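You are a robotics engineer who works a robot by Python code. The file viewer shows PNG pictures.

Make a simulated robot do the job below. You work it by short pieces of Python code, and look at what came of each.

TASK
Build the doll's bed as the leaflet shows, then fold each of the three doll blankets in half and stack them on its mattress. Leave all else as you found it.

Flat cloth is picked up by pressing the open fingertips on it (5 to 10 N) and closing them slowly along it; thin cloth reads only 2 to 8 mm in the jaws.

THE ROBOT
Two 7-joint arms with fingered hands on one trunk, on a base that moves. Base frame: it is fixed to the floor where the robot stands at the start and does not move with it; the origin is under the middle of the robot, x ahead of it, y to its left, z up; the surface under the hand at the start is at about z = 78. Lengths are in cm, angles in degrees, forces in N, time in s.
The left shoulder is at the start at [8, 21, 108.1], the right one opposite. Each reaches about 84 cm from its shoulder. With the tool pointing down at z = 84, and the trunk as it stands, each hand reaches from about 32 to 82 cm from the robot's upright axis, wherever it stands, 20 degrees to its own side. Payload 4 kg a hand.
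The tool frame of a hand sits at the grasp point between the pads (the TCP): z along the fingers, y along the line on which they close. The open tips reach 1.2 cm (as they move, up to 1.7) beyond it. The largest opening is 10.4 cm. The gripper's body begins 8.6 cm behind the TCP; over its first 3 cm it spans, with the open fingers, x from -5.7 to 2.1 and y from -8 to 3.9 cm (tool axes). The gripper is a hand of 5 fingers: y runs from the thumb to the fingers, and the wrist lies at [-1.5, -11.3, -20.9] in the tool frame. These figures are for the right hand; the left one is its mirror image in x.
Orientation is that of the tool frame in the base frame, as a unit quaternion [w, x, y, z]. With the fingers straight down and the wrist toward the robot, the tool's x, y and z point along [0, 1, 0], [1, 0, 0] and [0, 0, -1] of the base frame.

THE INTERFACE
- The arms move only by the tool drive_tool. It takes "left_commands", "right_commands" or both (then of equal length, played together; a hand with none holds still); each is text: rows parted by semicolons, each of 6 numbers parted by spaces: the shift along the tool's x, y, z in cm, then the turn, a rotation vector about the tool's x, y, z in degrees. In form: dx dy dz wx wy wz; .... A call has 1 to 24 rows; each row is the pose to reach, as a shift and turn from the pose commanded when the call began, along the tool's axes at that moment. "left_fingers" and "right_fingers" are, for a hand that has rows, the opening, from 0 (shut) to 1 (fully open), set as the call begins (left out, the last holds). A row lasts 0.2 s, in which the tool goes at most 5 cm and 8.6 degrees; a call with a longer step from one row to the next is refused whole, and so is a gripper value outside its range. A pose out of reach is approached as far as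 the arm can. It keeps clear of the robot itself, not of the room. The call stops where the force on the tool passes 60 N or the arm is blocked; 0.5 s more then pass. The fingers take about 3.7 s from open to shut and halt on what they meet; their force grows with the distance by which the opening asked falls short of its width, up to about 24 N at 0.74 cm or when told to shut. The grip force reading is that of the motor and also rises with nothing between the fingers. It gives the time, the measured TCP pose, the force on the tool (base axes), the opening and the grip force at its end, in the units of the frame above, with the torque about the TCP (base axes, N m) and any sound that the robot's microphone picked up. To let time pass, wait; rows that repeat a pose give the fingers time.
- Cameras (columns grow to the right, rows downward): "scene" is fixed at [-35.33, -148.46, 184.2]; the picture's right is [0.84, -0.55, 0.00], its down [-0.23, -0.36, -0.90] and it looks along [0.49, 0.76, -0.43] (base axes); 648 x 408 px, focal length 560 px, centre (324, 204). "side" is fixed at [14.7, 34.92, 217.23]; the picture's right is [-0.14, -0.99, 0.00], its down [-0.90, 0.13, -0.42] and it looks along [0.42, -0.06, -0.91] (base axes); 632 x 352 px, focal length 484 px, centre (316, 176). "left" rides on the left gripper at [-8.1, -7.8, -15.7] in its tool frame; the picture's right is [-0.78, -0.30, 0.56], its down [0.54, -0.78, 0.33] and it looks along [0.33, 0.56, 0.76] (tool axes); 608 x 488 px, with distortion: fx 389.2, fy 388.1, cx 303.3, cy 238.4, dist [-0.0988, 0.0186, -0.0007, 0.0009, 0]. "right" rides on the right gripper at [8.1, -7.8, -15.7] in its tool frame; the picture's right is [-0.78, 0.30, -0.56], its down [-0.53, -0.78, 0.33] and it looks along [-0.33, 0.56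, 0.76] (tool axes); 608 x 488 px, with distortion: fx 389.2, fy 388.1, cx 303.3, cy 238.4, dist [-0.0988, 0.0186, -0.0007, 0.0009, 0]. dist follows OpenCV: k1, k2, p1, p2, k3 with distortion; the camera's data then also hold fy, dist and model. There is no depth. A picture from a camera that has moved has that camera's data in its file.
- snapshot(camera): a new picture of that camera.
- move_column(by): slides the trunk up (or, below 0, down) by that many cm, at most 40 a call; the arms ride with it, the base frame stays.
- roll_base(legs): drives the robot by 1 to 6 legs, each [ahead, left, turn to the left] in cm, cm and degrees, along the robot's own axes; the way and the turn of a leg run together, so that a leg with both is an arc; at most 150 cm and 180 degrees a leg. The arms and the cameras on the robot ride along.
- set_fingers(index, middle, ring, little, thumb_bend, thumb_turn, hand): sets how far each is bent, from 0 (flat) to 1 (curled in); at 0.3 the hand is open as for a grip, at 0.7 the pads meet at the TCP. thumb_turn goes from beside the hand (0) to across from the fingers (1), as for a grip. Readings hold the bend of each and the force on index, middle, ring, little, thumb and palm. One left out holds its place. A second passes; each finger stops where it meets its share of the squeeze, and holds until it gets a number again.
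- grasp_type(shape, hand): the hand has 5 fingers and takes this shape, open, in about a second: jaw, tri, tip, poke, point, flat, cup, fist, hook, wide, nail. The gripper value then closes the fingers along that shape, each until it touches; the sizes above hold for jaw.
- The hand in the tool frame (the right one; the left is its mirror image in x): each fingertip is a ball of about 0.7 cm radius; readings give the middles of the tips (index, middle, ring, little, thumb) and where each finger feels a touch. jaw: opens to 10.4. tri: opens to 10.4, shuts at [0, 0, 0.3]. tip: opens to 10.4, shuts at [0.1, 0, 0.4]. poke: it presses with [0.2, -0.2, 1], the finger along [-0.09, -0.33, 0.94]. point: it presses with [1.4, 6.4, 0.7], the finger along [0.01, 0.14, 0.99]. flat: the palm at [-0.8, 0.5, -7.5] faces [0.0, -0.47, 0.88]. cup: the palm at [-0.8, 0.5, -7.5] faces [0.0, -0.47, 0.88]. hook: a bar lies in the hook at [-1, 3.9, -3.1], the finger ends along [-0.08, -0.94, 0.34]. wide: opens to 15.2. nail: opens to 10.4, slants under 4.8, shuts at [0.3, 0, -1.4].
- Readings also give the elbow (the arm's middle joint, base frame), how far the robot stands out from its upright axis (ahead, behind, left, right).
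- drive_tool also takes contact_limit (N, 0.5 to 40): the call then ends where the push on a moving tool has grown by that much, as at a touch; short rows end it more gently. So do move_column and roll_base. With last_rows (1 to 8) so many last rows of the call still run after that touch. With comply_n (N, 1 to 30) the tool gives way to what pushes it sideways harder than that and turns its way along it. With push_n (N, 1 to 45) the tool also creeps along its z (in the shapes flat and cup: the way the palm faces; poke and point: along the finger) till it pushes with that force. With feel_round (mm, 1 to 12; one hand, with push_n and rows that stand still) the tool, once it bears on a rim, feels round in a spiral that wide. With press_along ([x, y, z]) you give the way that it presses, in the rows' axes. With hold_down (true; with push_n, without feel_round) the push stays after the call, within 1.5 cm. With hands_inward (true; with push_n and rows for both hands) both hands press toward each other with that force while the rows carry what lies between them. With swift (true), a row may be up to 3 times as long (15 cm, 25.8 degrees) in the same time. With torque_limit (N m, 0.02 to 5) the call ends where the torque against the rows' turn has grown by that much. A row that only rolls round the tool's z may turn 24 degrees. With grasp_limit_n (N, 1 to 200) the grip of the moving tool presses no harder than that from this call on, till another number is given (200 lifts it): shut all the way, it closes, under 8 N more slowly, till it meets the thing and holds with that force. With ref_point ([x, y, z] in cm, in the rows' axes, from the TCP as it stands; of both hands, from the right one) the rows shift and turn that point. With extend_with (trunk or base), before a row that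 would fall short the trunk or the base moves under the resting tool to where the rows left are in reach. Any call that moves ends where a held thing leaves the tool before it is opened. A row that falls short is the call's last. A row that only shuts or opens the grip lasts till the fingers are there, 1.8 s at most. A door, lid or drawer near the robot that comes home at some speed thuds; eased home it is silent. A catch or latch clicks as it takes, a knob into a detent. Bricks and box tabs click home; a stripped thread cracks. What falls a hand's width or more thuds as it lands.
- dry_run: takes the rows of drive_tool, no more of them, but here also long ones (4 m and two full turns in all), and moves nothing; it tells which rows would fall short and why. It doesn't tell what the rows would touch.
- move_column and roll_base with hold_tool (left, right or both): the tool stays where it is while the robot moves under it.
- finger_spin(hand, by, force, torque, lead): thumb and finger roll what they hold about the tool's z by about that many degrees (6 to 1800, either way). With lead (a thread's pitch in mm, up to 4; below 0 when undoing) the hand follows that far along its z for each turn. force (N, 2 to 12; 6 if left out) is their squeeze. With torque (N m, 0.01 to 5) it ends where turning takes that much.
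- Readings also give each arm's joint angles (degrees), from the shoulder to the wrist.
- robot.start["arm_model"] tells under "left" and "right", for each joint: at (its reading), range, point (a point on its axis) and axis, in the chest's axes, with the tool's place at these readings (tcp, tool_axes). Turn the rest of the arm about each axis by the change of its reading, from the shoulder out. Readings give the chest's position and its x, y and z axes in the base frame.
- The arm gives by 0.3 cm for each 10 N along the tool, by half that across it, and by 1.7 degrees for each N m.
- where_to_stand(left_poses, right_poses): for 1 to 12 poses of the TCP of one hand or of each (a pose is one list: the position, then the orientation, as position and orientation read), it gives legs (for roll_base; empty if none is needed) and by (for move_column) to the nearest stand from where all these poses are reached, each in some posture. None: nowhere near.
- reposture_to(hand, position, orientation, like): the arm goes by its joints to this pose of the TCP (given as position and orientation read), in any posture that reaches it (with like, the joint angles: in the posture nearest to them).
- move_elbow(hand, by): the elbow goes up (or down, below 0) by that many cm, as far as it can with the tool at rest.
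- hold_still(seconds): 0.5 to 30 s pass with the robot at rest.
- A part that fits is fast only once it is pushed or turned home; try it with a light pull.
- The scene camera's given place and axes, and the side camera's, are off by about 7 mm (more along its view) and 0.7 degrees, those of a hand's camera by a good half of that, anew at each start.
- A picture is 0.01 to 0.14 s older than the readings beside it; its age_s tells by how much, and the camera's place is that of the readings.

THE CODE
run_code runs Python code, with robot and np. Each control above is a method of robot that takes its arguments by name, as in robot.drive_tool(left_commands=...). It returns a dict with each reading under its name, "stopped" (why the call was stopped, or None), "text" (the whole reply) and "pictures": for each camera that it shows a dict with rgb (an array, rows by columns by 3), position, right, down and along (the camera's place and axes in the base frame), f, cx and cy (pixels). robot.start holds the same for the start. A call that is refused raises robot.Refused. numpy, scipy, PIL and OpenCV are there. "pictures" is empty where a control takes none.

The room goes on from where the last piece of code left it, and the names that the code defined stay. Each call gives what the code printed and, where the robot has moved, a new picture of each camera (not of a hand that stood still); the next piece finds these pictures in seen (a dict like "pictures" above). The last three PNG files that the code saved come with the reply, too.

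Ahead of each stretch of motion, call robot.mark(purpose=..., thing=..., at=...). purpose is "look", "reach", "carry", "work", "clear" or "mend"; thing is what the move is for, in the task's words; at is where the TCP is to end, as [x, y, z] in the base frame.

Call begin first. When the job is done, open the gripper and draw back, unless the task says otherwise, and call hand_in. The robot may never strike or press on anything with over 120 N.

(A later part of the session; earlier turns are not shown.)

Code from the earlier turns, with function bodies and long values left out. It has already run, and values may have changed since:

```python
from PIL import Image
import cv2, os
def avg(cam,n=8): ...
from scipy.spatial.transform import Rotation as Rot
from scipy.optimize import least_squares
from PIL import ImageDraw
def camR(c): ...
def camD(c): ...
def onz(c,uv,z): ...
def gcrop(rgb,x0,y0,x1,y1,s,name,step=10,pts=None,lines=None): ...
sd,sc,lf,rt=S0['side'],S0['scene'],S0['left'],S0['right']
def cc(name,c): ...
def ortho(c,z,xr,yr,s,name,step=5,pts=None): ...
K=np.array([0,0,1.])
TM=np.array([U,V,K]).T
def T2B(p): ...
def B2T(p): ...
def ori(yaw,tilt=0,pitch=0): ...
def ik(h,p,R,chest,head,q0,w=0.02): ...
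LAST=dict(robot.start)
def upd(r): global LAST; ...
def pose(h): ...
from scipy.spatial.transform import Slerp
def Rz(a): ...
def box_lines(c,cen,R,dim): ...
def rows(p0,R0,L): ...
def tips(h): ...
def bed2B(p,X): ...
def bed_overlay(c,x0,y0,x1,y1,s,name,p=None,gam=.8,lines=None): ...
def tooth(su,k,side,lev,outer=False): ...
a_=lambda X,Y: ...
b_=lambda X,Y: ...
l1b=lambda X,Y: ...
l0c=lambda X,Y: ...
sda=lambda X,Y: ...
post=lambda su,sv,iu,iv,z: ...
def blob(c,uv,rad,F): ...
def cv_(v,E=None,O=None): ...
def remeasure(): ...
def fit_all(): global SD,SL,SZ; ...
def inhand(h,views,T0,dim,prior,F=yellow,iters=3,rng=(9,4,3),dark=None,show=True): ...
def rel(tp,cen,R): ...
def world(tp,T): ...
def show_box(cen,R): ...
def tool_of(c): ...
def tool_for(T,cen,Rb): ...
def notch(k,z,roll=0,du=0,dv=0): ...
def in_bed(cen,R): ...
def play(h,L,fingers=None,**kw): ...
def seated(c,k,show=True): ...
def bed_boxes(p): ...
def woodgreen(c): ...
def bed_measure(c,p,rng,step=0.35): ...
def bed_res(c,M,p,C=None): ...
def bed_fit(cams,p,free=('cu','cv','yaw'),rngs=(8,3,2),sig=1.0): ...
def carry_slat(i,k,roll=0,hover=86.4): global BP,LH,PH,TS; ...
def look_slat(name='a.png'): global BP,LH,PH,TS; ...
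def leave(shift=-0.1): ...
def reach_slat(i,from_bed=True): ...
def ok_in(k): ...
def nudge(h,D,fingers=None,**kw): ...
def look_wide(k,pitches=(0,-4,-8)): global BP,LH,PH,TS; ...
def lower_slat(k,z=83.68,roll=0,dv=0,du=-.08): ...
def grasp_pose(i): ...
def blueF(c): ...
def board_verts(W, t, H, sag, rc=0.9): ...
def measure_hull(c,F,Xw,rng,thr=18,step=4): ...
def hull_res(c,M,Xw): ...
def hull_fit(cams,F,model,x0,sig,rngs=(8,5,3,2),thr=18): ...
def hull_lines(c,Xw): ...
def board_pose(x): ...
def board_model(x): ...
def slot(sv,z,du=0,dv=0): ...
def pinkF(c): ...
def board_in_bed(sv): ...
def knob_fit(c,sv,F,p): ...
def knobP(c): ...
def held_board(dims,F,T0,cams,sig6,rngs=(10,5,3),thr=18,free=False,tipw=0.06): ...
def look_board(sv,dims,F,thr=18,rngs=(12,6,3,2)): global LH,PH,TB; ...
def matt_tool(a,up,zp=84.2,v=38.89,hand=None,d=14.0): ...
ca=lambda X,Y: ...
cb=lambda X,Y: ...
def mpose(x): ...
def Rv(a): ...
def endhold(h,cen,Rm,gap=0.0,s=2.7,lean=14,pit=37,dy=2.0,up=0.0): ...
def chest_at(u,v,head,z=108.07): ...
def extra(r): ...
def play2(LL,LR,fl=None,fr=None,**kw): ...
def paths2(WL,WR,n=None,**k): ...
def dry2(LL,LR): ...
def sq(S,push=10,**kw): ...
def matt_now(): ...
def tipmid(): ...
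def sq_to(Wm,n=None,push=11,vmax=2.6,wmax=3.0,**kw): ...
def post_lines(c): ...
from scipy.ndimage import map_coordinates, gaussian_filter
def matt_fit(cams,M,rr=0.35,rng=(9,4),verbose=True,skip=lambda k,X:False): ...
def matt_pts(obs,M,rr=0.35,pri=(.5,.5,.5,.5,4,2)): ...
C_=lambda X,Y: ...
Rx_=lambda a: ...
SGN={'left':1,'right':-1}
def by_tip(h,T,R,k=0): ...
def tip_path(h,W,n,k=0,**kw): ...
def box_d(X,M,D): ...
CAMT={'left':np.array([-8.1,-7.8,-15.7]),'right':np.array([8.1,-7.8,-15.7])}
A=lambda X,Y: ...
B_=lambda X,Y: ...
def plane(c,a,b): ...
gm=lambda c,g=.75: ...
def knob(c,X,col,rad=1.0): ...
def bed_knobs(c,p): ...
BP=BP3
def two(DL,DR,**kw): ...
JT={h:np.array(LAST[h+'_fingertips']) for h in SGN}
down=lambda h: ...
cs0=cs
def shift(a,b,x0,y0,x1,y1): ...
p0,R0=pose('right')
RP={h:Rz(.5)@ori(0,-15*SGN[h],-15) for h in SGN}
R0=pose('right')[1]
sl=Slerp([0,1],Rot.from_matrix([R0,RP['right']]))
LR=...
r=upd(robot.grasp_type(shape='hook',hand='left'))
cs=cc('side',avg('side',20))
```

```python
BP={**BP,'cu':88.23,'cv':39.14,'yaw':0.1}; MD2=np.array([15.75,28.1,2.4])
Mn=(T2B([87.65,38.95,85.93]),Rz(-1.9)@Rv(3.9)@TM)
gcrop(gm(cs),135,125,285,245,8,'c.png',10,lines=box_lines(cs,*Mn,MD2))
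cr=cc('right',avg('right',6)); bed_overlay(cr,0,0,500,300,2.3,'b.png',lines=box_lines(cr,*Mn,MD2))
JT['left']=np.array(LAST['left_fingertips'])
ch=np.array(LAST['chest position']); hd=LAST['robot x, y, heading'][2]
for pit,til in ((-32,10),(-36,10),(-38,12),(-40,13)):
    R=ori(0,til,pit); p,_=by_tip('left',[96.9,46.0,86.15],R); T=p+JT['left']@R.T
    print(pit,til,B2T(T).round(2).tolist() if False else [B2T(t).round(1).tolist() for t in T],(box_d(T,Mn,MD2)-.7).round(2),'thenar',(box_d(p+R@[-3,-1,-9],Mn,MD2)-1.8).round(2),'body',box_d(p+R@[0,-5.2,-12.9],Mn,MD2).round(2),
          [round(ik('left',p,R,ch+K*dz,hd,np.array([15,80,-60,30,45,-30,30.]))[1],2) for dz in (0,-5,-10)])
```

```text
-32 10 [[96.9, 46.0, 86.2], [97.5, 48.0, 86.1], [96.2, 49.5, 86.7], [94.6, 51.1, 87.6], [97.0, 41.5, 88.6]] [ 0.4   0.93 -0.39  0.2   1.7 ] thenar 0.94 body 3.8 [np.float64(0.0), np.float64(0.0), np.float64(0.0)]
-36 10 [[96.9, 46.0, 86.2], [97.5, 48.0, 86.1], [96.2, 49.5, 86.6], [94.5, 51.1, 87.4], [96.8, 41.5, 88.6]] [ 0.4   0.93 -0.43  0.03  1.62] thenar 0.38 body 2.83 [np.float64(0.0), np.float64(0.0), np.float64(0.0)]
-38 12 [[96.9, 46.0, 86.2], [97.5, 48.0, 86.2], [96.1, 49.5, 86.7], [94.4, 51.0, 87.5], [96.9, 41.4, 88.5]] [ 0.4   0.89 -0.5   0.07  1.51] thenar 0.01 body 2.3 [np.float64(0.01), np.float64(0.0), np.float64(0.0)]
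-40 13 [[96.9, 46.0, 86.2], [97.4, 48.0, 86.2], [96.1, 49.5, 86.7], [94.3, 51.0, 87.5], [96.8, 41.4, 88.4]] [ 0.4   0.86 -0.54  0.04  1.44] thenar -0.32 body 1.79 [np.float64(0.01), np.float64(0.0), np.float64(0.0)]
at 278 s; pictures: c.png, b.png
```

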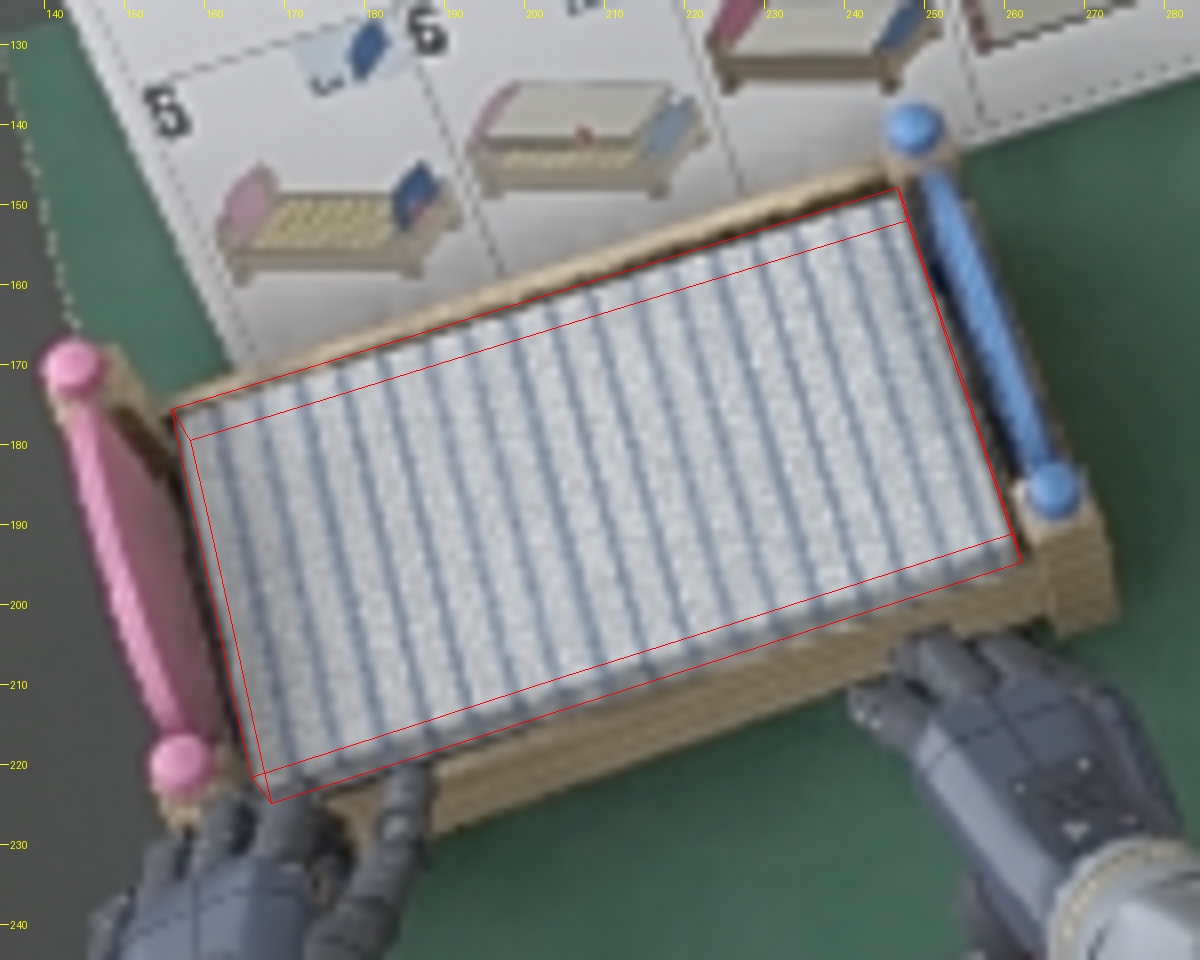

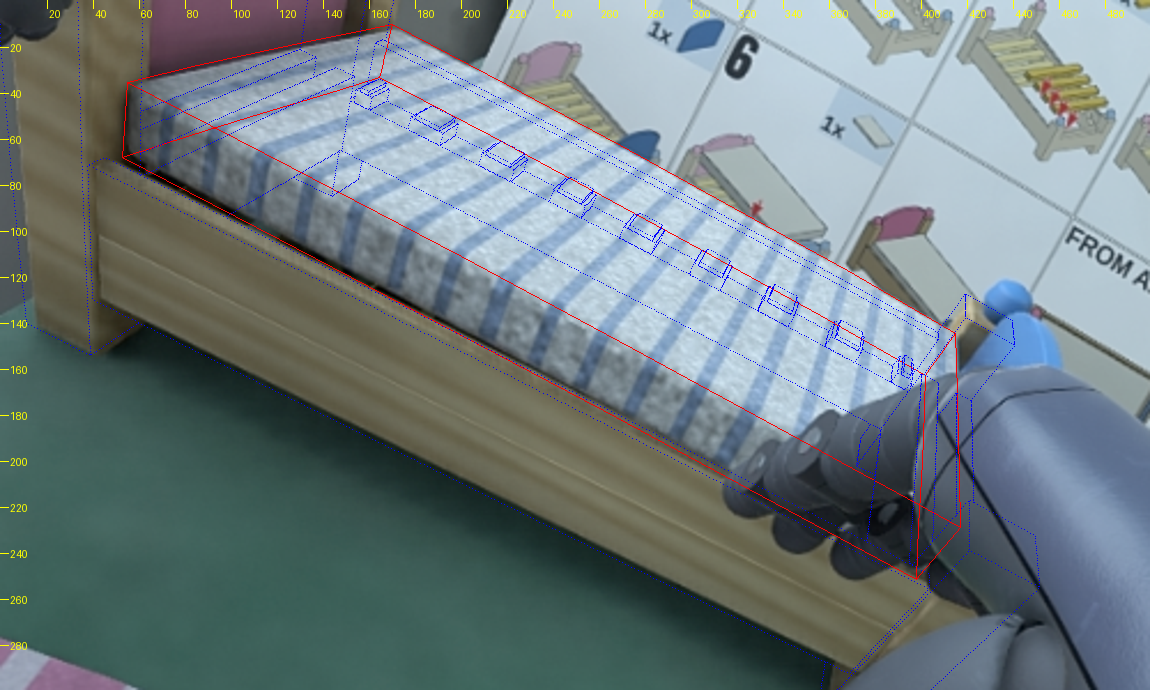

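```python
RH=ori(-9,9,-33); R0=pose('left')[1]; sl=Slerp([0,1],Rot.from_matrix([R0,RH]))
t0=B2T(tips('left')[0]); print(t0)
LL=tip_path('left',[([76,46.0,91.8],sl(.3).as_matrix()),([90,45.6,90.5],sl(.9).as_matrix()),([97.1,45.8,88.8],RH),([97.0,45.8,86.25],RH)],15,k=0,vmax=3,blend=.04)
print([round(float(box_d(p+JT['left']@R.T,Mn,MD2).min()-.7),1) for p,R in LL]); print([B2T(t).round(2).tolist() for t in LL[-1][0]+JT['left']@RH.T])
kn=bed2B(BP,[-8.11,15.73,91.3]); print([round(float(min(np.linalg.norm(p+R@np.array(x)-kn) for x in ([5,5,-4],[5,2,-7],[4.5,-1,-10],[4,-5,-13],[5,-11,-20]))),1) for p,R in LL])
r=robot.dry_run(left_commands=rows(*pose('left'),LL)); print(r['text'][:500])
```

```text
[73.33 50.29 92.59]
[6.3, 5.3, 4.1, 2.8, 2.5, 2.5, 2.6, 2.6, 2.6, 2.4, 2.1, 1.8, 1.2, 0.5, 0.2]
[[97.0, 45.8, 86.25], [97.91, 47.65, 86.15], [96.93, 49.39, 86.69], [95.56, 51.26, 87.57], [96.33, 41.38, 88.76]]
[5.8, 5.1, 4.8, 4.2, 4.3, 5.4, 5.5, 6.3, 6.4, 6.5, 5.8, 5.9, 6.0, 5.6, 5.5]
every row is in reach
left fingertips at the last pose, as now bent (base frame): [[84.3, 66.3, 86.3], [84.8, 68.3, 86.3], [83.4, 69.8, 86.7], [81.6, 71.4, 87.6], [84.6, 61.9, 88.9]]
at 278 s; pictures: scene, side
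```

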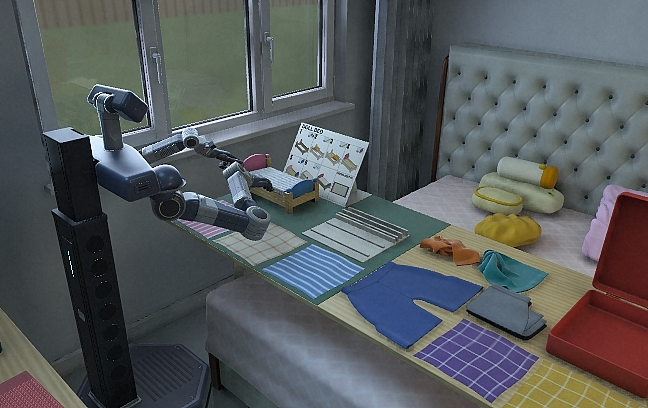

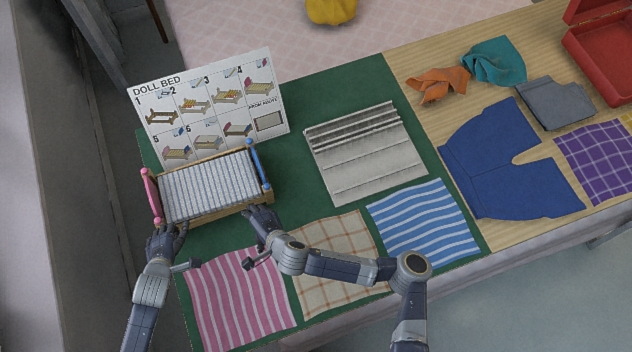

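```python
print([round(float(np.linalg.norm(a[0]+a[1]@CAMT['left']-pose('right')[0]-pose('right')[1]@CAMT['right'])),1) for a in LL])
robot.mark(purpose='mend',thing='mattress',at=[float(x) for x in LL[-1][0]])
cs0=cs
r=play('left',LL); print([B2T(t) for t in tips('left')],r.get('left_touch'))
cs=cc('side',avg('side',12)); gcrop(gm(cs),135,125,285,245,8,'c.png',10)
print('far right',shift(cs0,cs,228,151,246,166),'near right',shift(cs0,cs,235,178,255,193))
```

```text
[11.4, 9.5, 7.5, 7.8, 8.9, 10.4, 12.1, 14.0, 16.1, 18.3, 20.5, 22.7, 24.2, 24.8, 25.0]
left T [94.95 47.14 83.41] y [0.829, -0.129, 0.544] z [0.555, 0.071, -0.829] F [-0.6 -0.1 -2.4] open 4.0 grip 0.2 ff [0.0, 0.0, 0.1, 0.0, 0.0, 0.1] q [2.5, 74.7, -71.3, 14.9, 21.5, -13.7, 41.5] stopped None t 281.7
    ['stops so far: 1, the hardest at 60 N']
[array([96.82, 45.81, 86.54]), array([97.58, 47.67, 86.31]), array([96.82, 49.38, 86.71]), array([95.41, 51.26, 87.72]), array([96.27, 41.35, 88.85])] None
far right [0. 0. 0.] near right [0. 0. 0.]
at 282 s; pictures: scene, left, side, c.png
```

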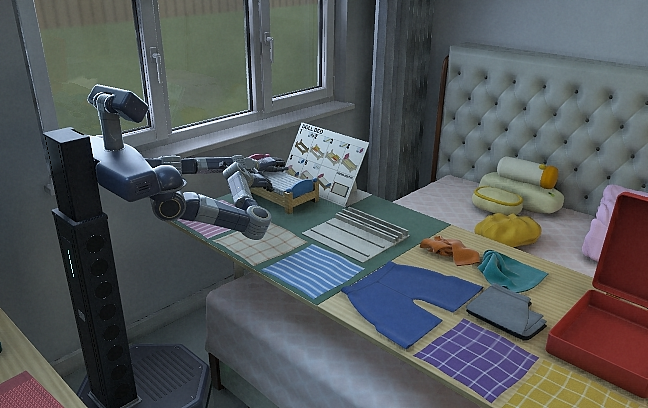

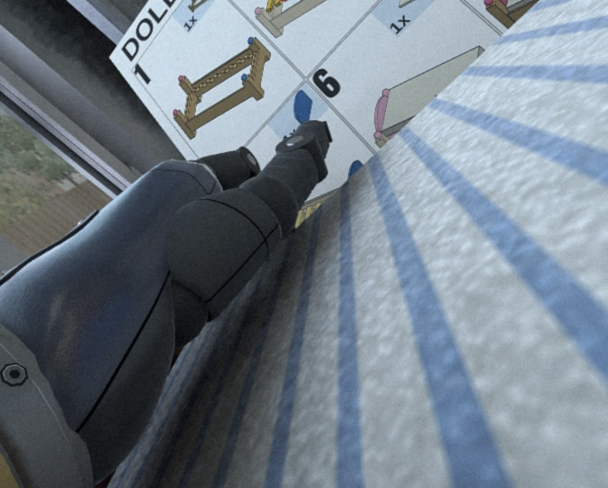

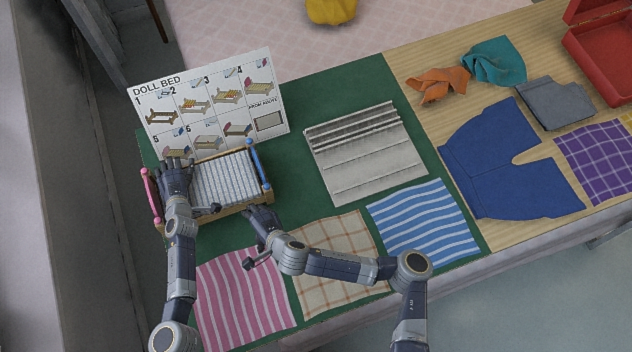

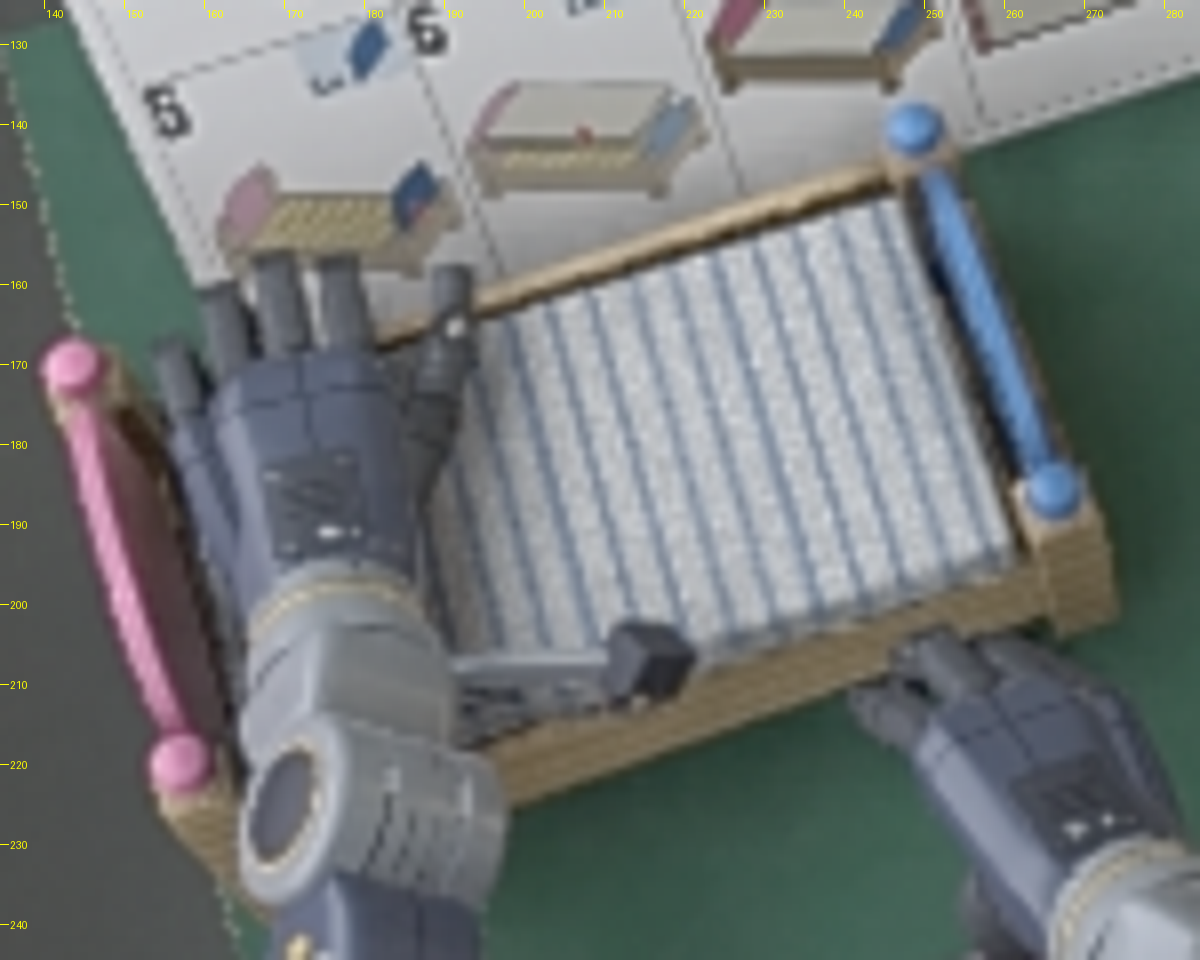

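```python
r=nudge('left',[[-.1,0,-.15],[-.35,0,-.22],[-.6,.05,-.22],[-.9,.17,-.22],[-1.2,.29,-.22],[-1.45,.39,-.22],[-1.6,.45,-.22]]); print([B2T(t) for t in tips('left')],r.get('left_touch'))
cs=cc('side',avg('side',16)); gcrop(gm(cs),135,125,285,245,8,'c.png',10)
print('far right',shift(cs0,cs,228,151,246,166),'near right',shift(cs0,cs,235,178,255,193),'far mid',shift(cs0,cs,200,162,215,177)); m,a=bed_knobs(cs,BP)
cr=cc('right',avg('right',6)); bed_overlay(cr,0,0,500,300,2.3,'b.png',lines=box_lines(cr,*Mn,MD2))
```

```text
left T [93.37 47.46 83.08] y [0.83, -0.13, 0.543] z [0.553, 0.07, -0.83] F [-0.4 -0.6 -0.3] open 4.0 grip 0.1 ff [0.1, 0.0, 0.0, 0.1, 0.0, 0.1] q [8.5, 72.5, -74.0, 26.5, 14.7, -18.6, 49.4] stopped None t 284.0
    ['stops so far: 1, the hardest at 60 N']
[array([95.11, 46.08, 86.19]), array([96.01, 47.99, 85.98]), array([95.25, 49.7 , 86.38]), array([93.85, 51.59, 87.38]), array([94.69, 41.67, 88.52])] None
far right [-0.37  0.37  0.  ] near right [-0.55 -0.16  0.  ] far mid [-1.13  0.29  0.  ]
[[80.18, 23.32], [79.98, 54.88], [96.36, 23.49], [96.42, 54.89]] [88.23 39.15] 0.17
at 284 s; pictures: scene, left, side, c.png, b.png
```

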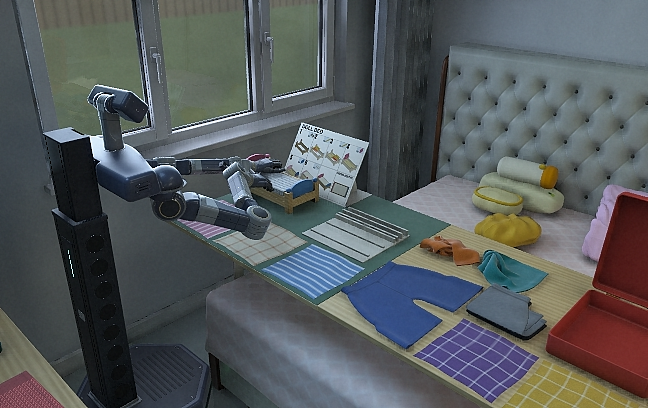

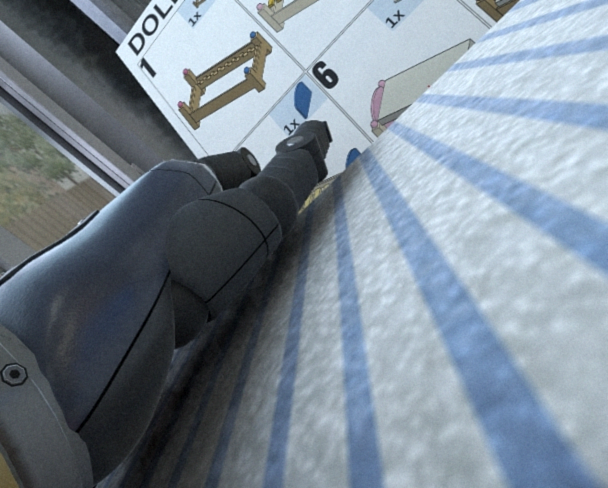

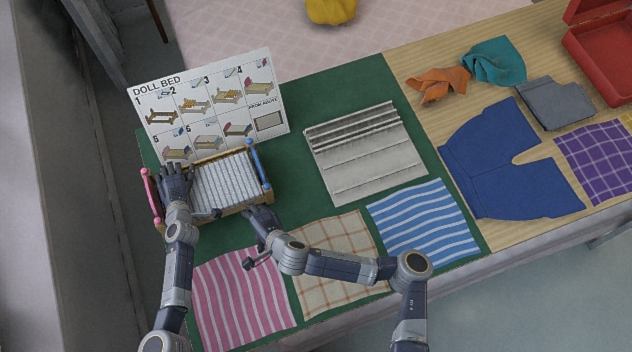

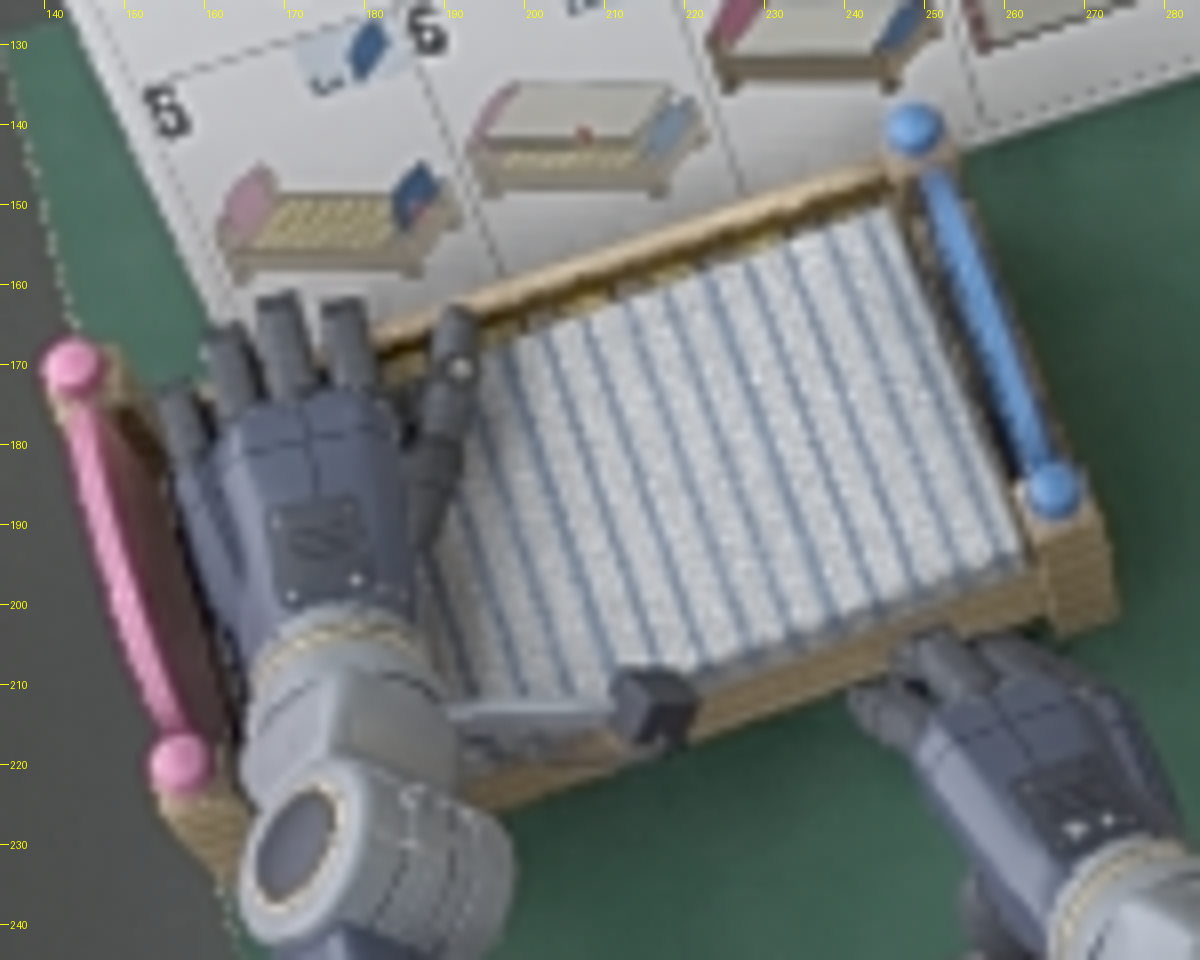

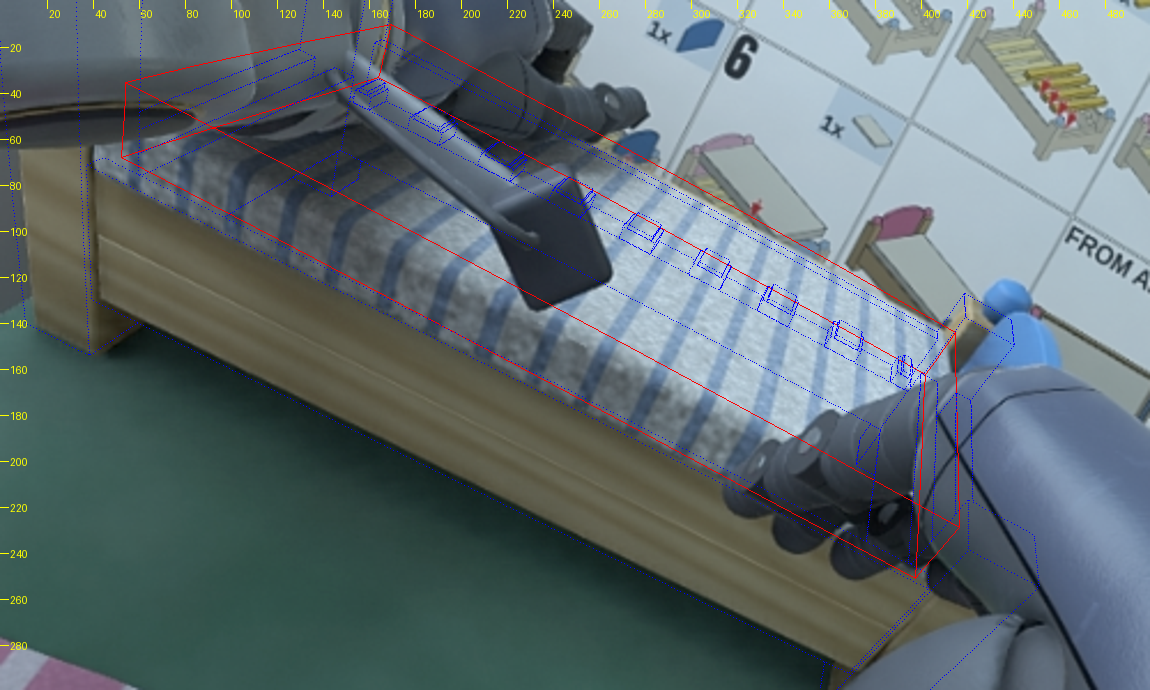

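```python
RB={h:ori(0,-8*SGN[h],0) for h in SGN}
R0=pose('left')[1]; sl=Slerp([0,1],Rot.from_matrix([R0,RB['left']]))
LL=tip_path('left',[([95.5,46.0,88.6],R0),([92,45.8,90.5],R0),([76,46.5,91.5],sl(.5).as_matrix()),([60,49.5,88.5],RB['left'])],17,k=0,vmax=3.2,blend=.03)
LL=[(pose('left')[0]+T2B([.3,0,.5]),R0)]+LL[1:]
print([round(float(min(np.linalg.norm(p+R@np.array(x)-kn) for x in ([5,5,-4],[5,2,-7],[4.5,-1,-10],[4,-5,-13],[5,-11,-20]))),1) for p,R in LL])
print([round(float(np.linalg.norm(a[0]+a[1]@CAMT['left']-pose('right')[0]-pose('right')[1]@CAMT['right'])),1) for a in LL])
print([B2T(p+R@JT['left'][0]).round(1).tolist() for p,R in LL[:6]])
robot.mark(purpose='clear',thing='mattress',at=[float(x) for x in LL[-1][0]])
r=play('left',LL); print(B2T(r['left_elbow']))
r=upd(robot.grasp_type(shape='jaw',hand='left'))
cs=cc('side',avg('side',16))
Mn=(T2B([86.65,39.05,85.97]),Rz(1.5)@Rv(4.2)@TM)
gcrop(gm(cs),135,125,285,245,8,'c.png',10,lines=box_lines(cs,*Mn,MD2))
```

```text
[4.6, 5.2, 6.0, 6.5, 6.4, 5.5, 5.2, 4.2, 4.5, 5.7, 7.4, 9.6, 11.9, 14.3, 16.5, 18.0, 18.6]
[23.8, 22.0, 19.6, 17.1, 14.7, 12.4, 10.2, 8.4, 6.9, 6.2, 6.3, 7.2, 8.4, 9.9, 11.4, 12.4, 12.8]
[[95.8, 46.2, 86.6], [94.9, 46.0, 88.8], [92.7, 45.8, 90.1], [90.2, 45.9, 90.6], [87.6, 46.0, 90.8], [84.9, 46.1, 90.9]]
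left T [56.4  50.18 86.91] y [1.0, -0.001, 0.001] z [0.001, -0.139, -0.99] F [-0.4 -0.1 -0.7] open 4.0 grip 0.0 ff [0.0, 0.0, 0.0, 0.1, 0.1, 0.0] q [57.4, 66.0, -75.1, 116.1, 49.1, -83.4, 51.1] stopped None t 287.9
    ['stops so far: 1, the hardest at 60 N']
[29.39 77.38 95.3 ]
at 289 s; pictures: scene, left, side, c.png
```

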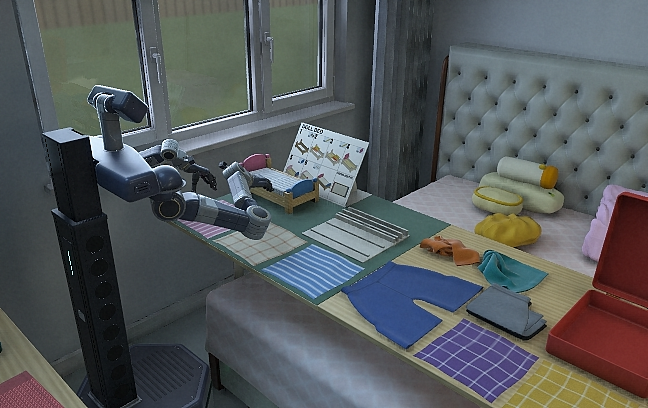

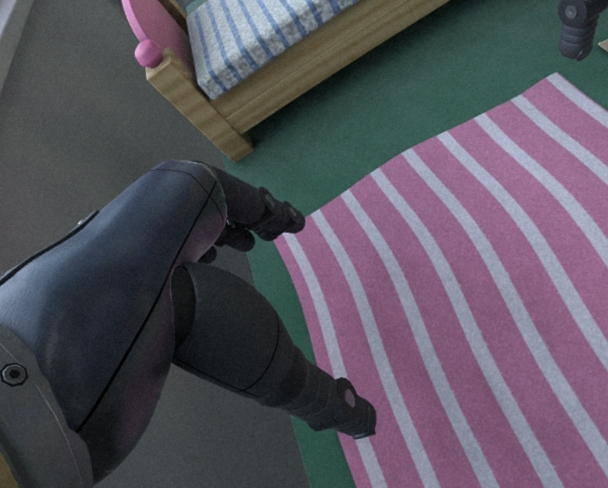

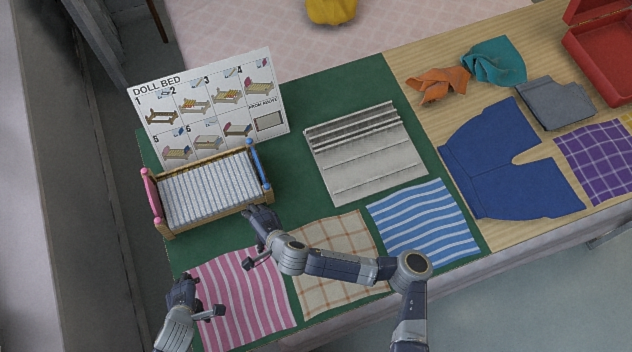

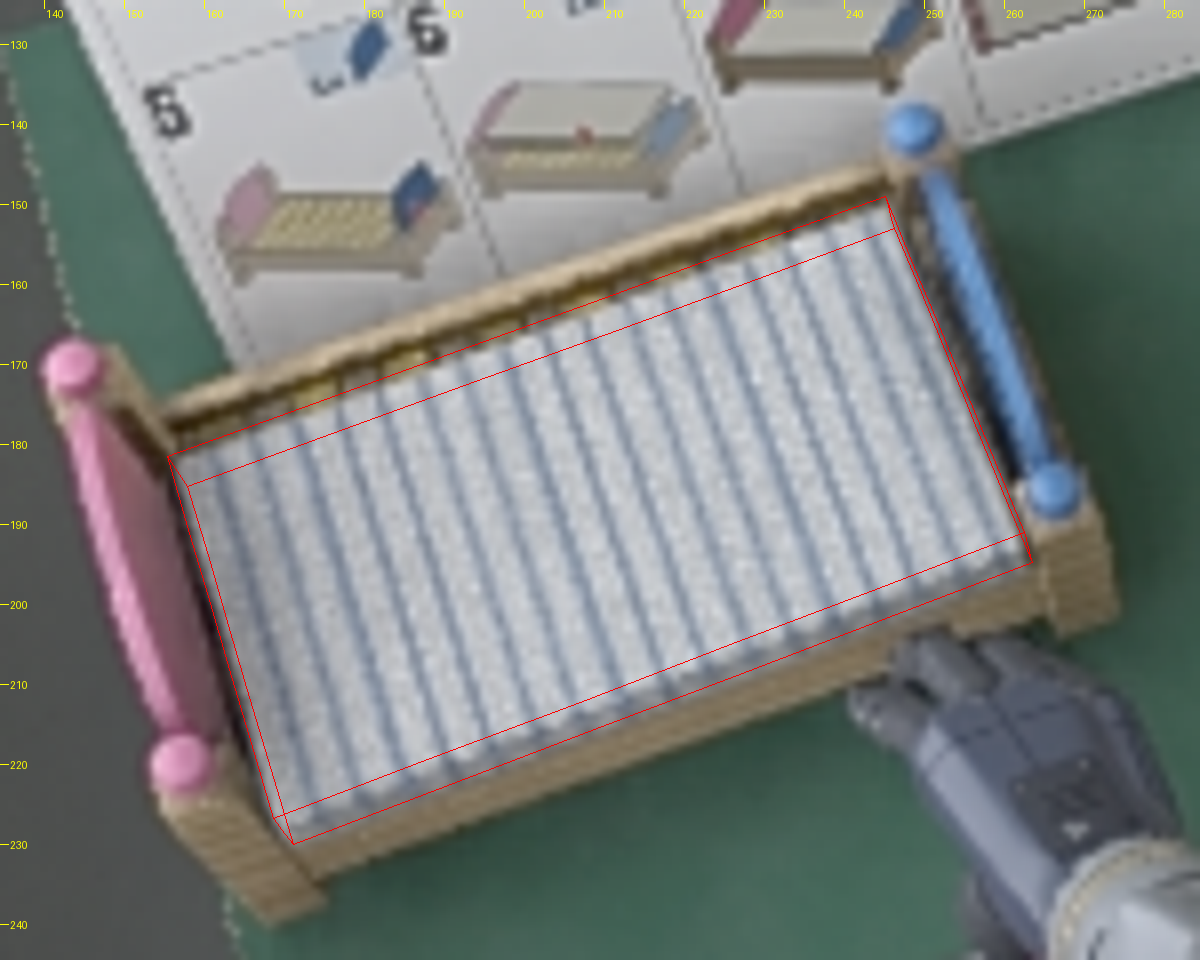

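```python
cs0=cs; JT['right']=np.array(LAST['right_fingertips']); JT['left']=np.array(LAST['left_fingertips'])
RPr=Rz(.5)@ori(0,15,-15)
LR=tip_path('right',[([75.8,38.5,87.0],RPr),([77.2,40.2,86.6],RPr)],7,k=1,vmax=2.5)
LR+=[by_tip('right',[uu,40.2,86.55],RPr,1) for uu in (77.55,77.95,78.35,78.75,79.05,79.2)]
print([round(float(np.linalg.norm(a[0]+a[1]@CAMT['right']-pose('left')[0]-pose('left')[1]@CAMT['left'])),1) for a in LR])
robot.mark(purpose='work',thing='mattress',at=[float(x) for x in LR[-1][0]])
r=play('right',LR); print([B2T(t) for t in tips('right')[:3]])
cs=cc('side',avg('side',16))
print('far right',shift(cs0,cs,228,153,246,168),'far left',shift(cs0,cs,162,180,180,195)); m,a=bed_knobs(cs,BP)
Mf=(T2B([88.23,39.14,85.37]),Rz(.1)@TM)
gcrop(gm(cs),135,125,285,245,8,'c.png',10,lines=box_lines(cs,*Mf,MD2))
```

```text
[12.4, 11.4, 10.5, 10.0, 10.2, 10.9, 11.3, 11.6, 12.0, 12.4, 12.8, 13.1, 13.2]
right T [73.26 41.18 85.71] y [0.967, 0.013, 0.254] z [0.241, 0.263, -0.934] F [0.6 1.3 0.5] open 10.24 grip 0.0 ff [0.0, 0.0, 0.0, 0.1, 0.0, 0.1] q [4.8, 71.0, -74.9, 69.9, 25.6, -60.6, 72.5] stopped None t 291.9
    ['stops so far: 1, the hardest at 60 N']
[array([78.91, 41.88, 87.04]), array([79.12, 40.31, 86.54]), array([79.21, 38.67, 86.56])]
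far right [ 0.93 -0.04  0.  ] far left [ 1.36 -0.07  0.  ]
[[80.15, 23.33], [79.96, 54.83], [96.33, 23.5], [96.42, 54.89]] [88.21 39.14] 0.16
at 292 s; pictures: scene, right, side, c.png
```

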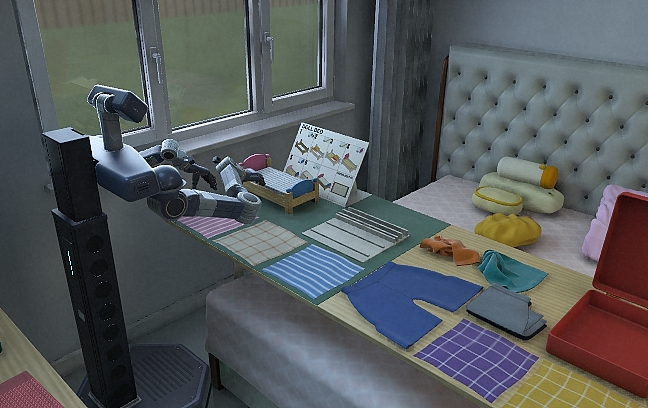

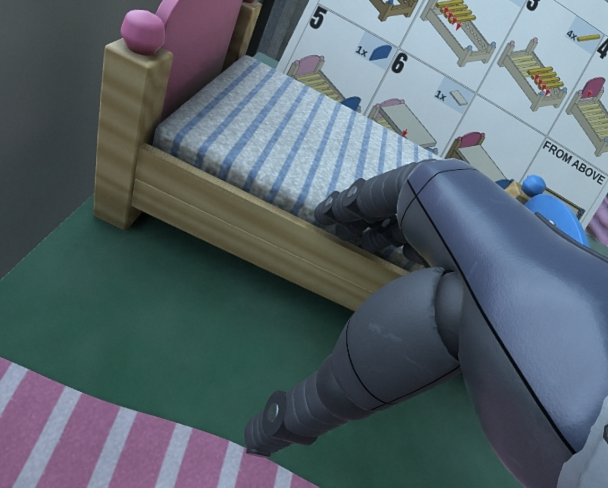

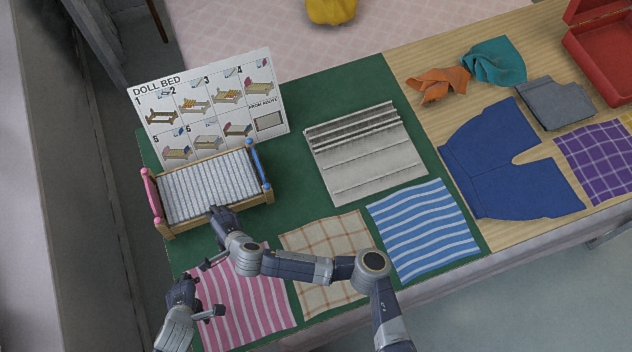

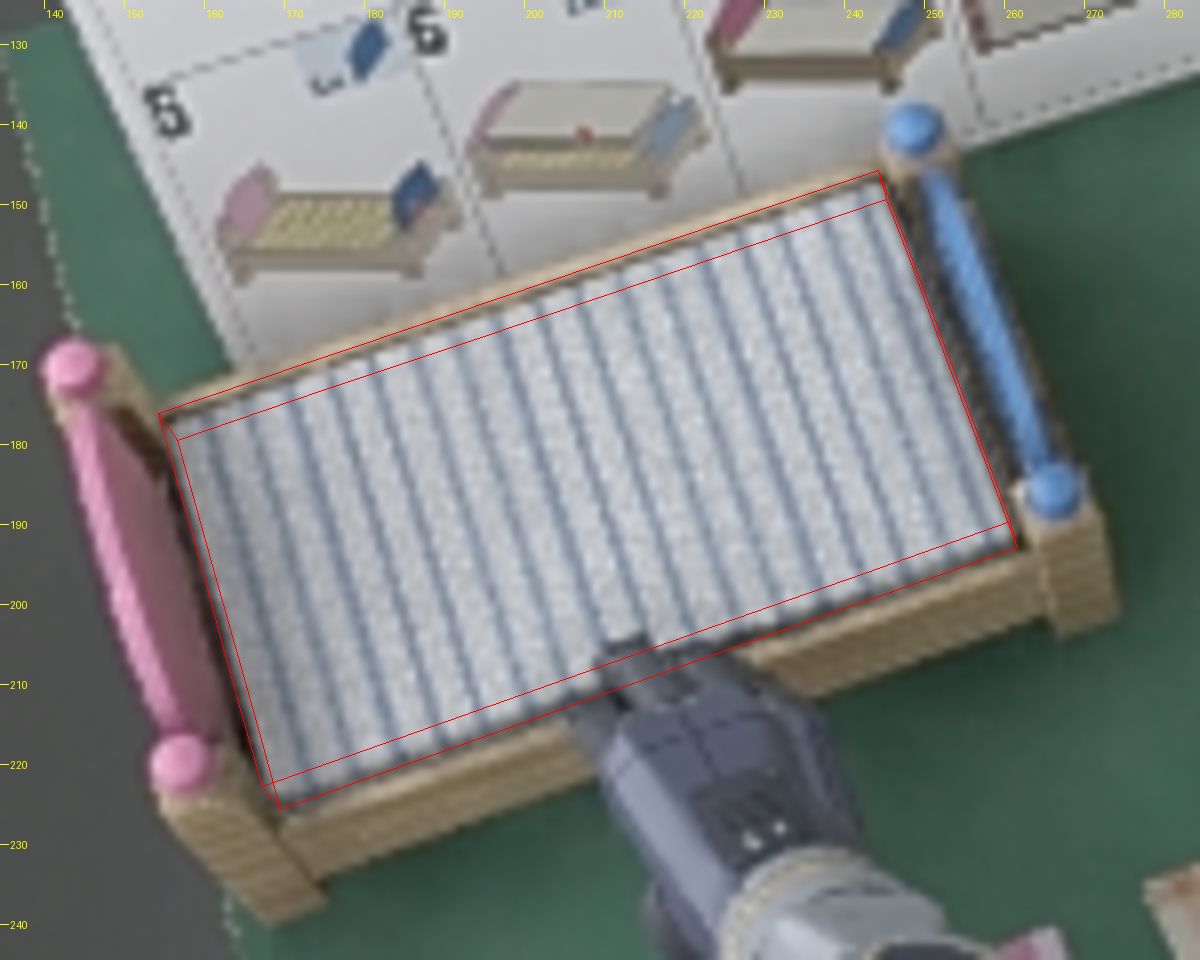

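```python
Mf=(T2B([87.9,39.08,85.37]),Rz(.4)@TM)
cr=cc('right',avg('right',6)); cl=cc('left',avg('left',6))
bed_overlay(cr,80,0,500,300,2.7,'b.png',lines=box_lines(cr,*Mf,MD2))
s0=cc('side',sd)
ortho(s0,78.2,(36,74),(-34,58),12,'a.png')
ortho(cs,78.2,(36,74),(-34,58),12,'c.png')
```

```text
at 292 s; pictures: b.png, a.png, c.png
```

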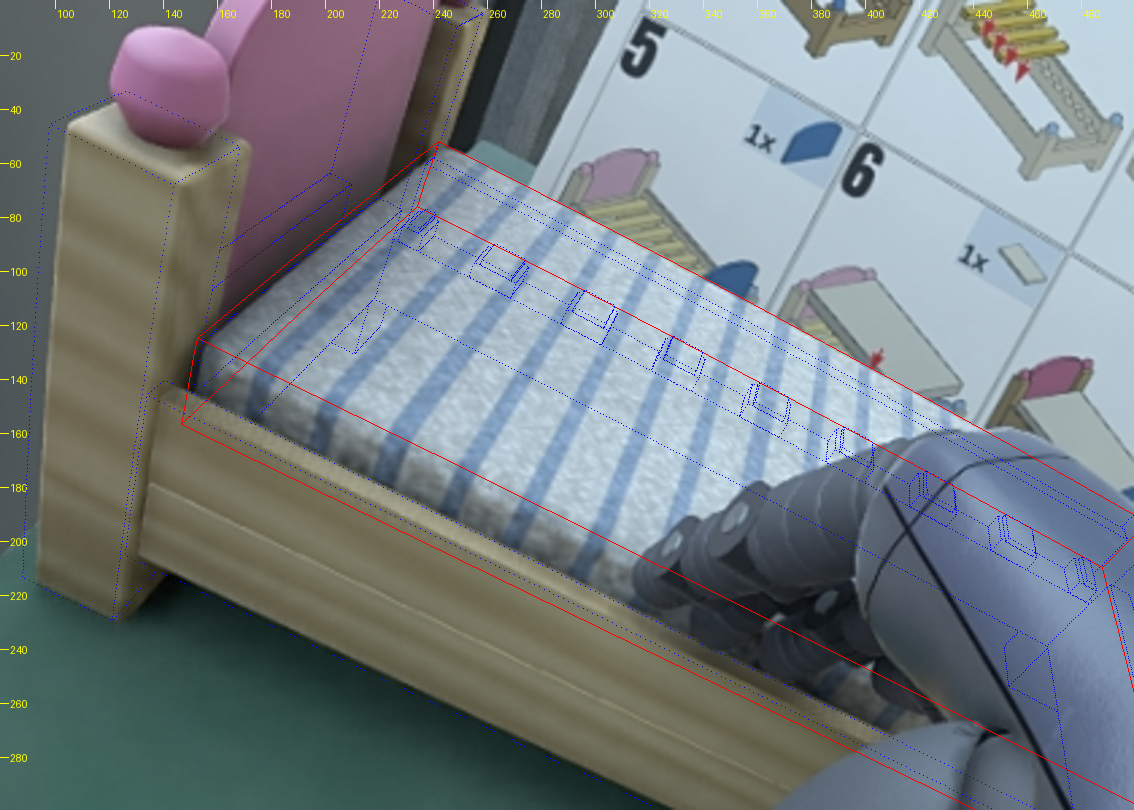

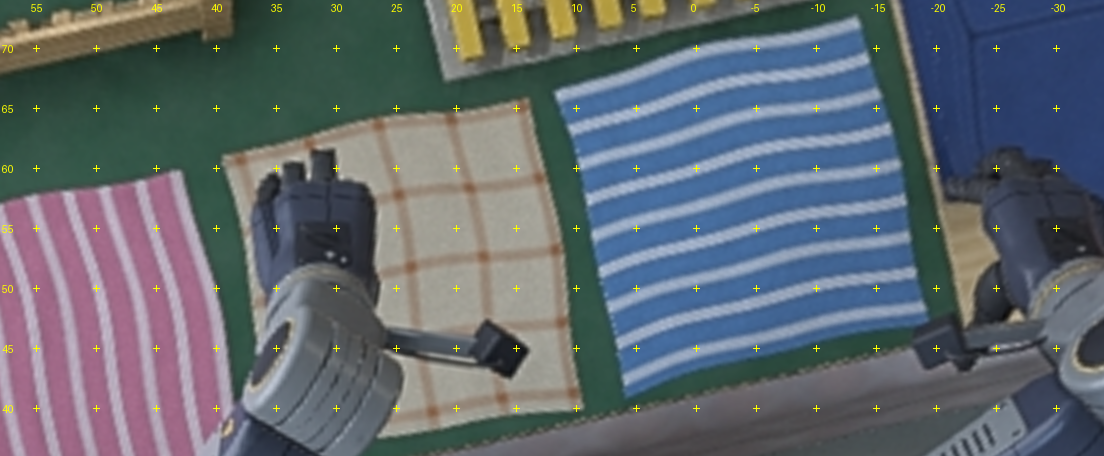

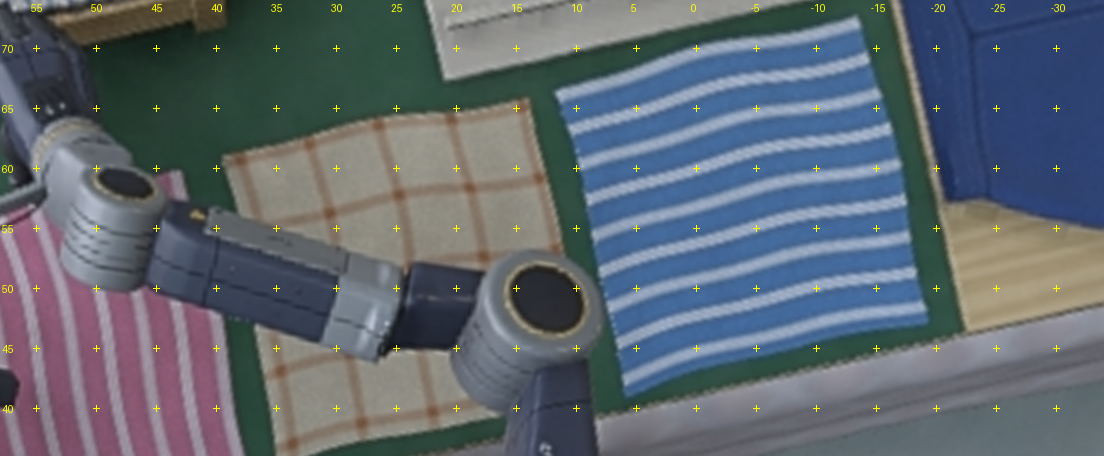

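```python
def orthoT(c,z,ur,vr,s,name=None,step=5,pts=None,gam=.8,lines=None):
    W=int((vr[1]-vr[0])*s);H=int((ur[1]-ur[0])*s)
    vv,uu=np.meshgrid(vr[1]-(np.arange(W)+.5)/s,ur[1]-(np.arange(H)+.5)/s)
    X=np.c_[uu.ravel(),vv.ravel(),np.full(uu.size,z)]@TM.T
    Y=(X-c['position'])@camR(c)
    a=Y[:,0]/Y[:,2];b=Y[:,1]/Y[:,2];k=camD(c);r2=a*a+b*b;g=1+k[0]*r2+k[1]*r2*r2
    u=(a*g+2*k[2]*a*b+k[3]*(r2+2*a*a))*c['f']+c['cx'];v=(b*g+k[2]*(r2+2*b*b)+2*k[3]*a*b)*c.get('fy',c['f'])+c['cy']
    u[(Y[:,2]<0)|(r2>2)]=-99
    arr=cv2.remap(gm(c,gam),u.reshape(H,W).astype(np.float32),v.reshape(H,W).astype(np.float32),cv2.INTER_CUBIC)
    if name is None: return arr
    im=Image.fromarray(arr);d=ImageDraw.Draw(im); f=lambda x,y:((vr[1]-y)*s,(ur[1]-x)*s)
    if step:
      for x in np.arange(np.ceil(ur[0]/step)*step,ur[1],step):
        d.text((2,(ur[1]-x)*s-5),'%g'%x,fill=(255,255,0))
        for y in np.arange(np.ceil(vr[0]/step)*step,vr[1],step):
            X_,Y_=f(x,y); d.line([(X_-3,Y_),(X_+3,Y_)],fill=(255,255,0));d.line([(X_,Y_-3),(X_,Y_+3)],fill=(255,255,0))
      for y in np.arange(np.ceil(vr[0]/step)*step,vr[1],step): d.text(((vr[1]-y)*s-5,2),'%g'%y,fill=(255,255,0))
    for l in lines or []: d.line([f(*p) for p in l],fill=(255,0,0))
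    im.save(name); return arr
orthoT(s0,78.25,(37,72),(24,59),25,'a.png'); orthoT(cs,78.25,(37,72),(24,59),25,'b.png'); orthoT(cl,78.25,(37,72),(24,59),25,'c.png');
```

```text
at 292 s; pictures: a.png, b.png, c.png
```

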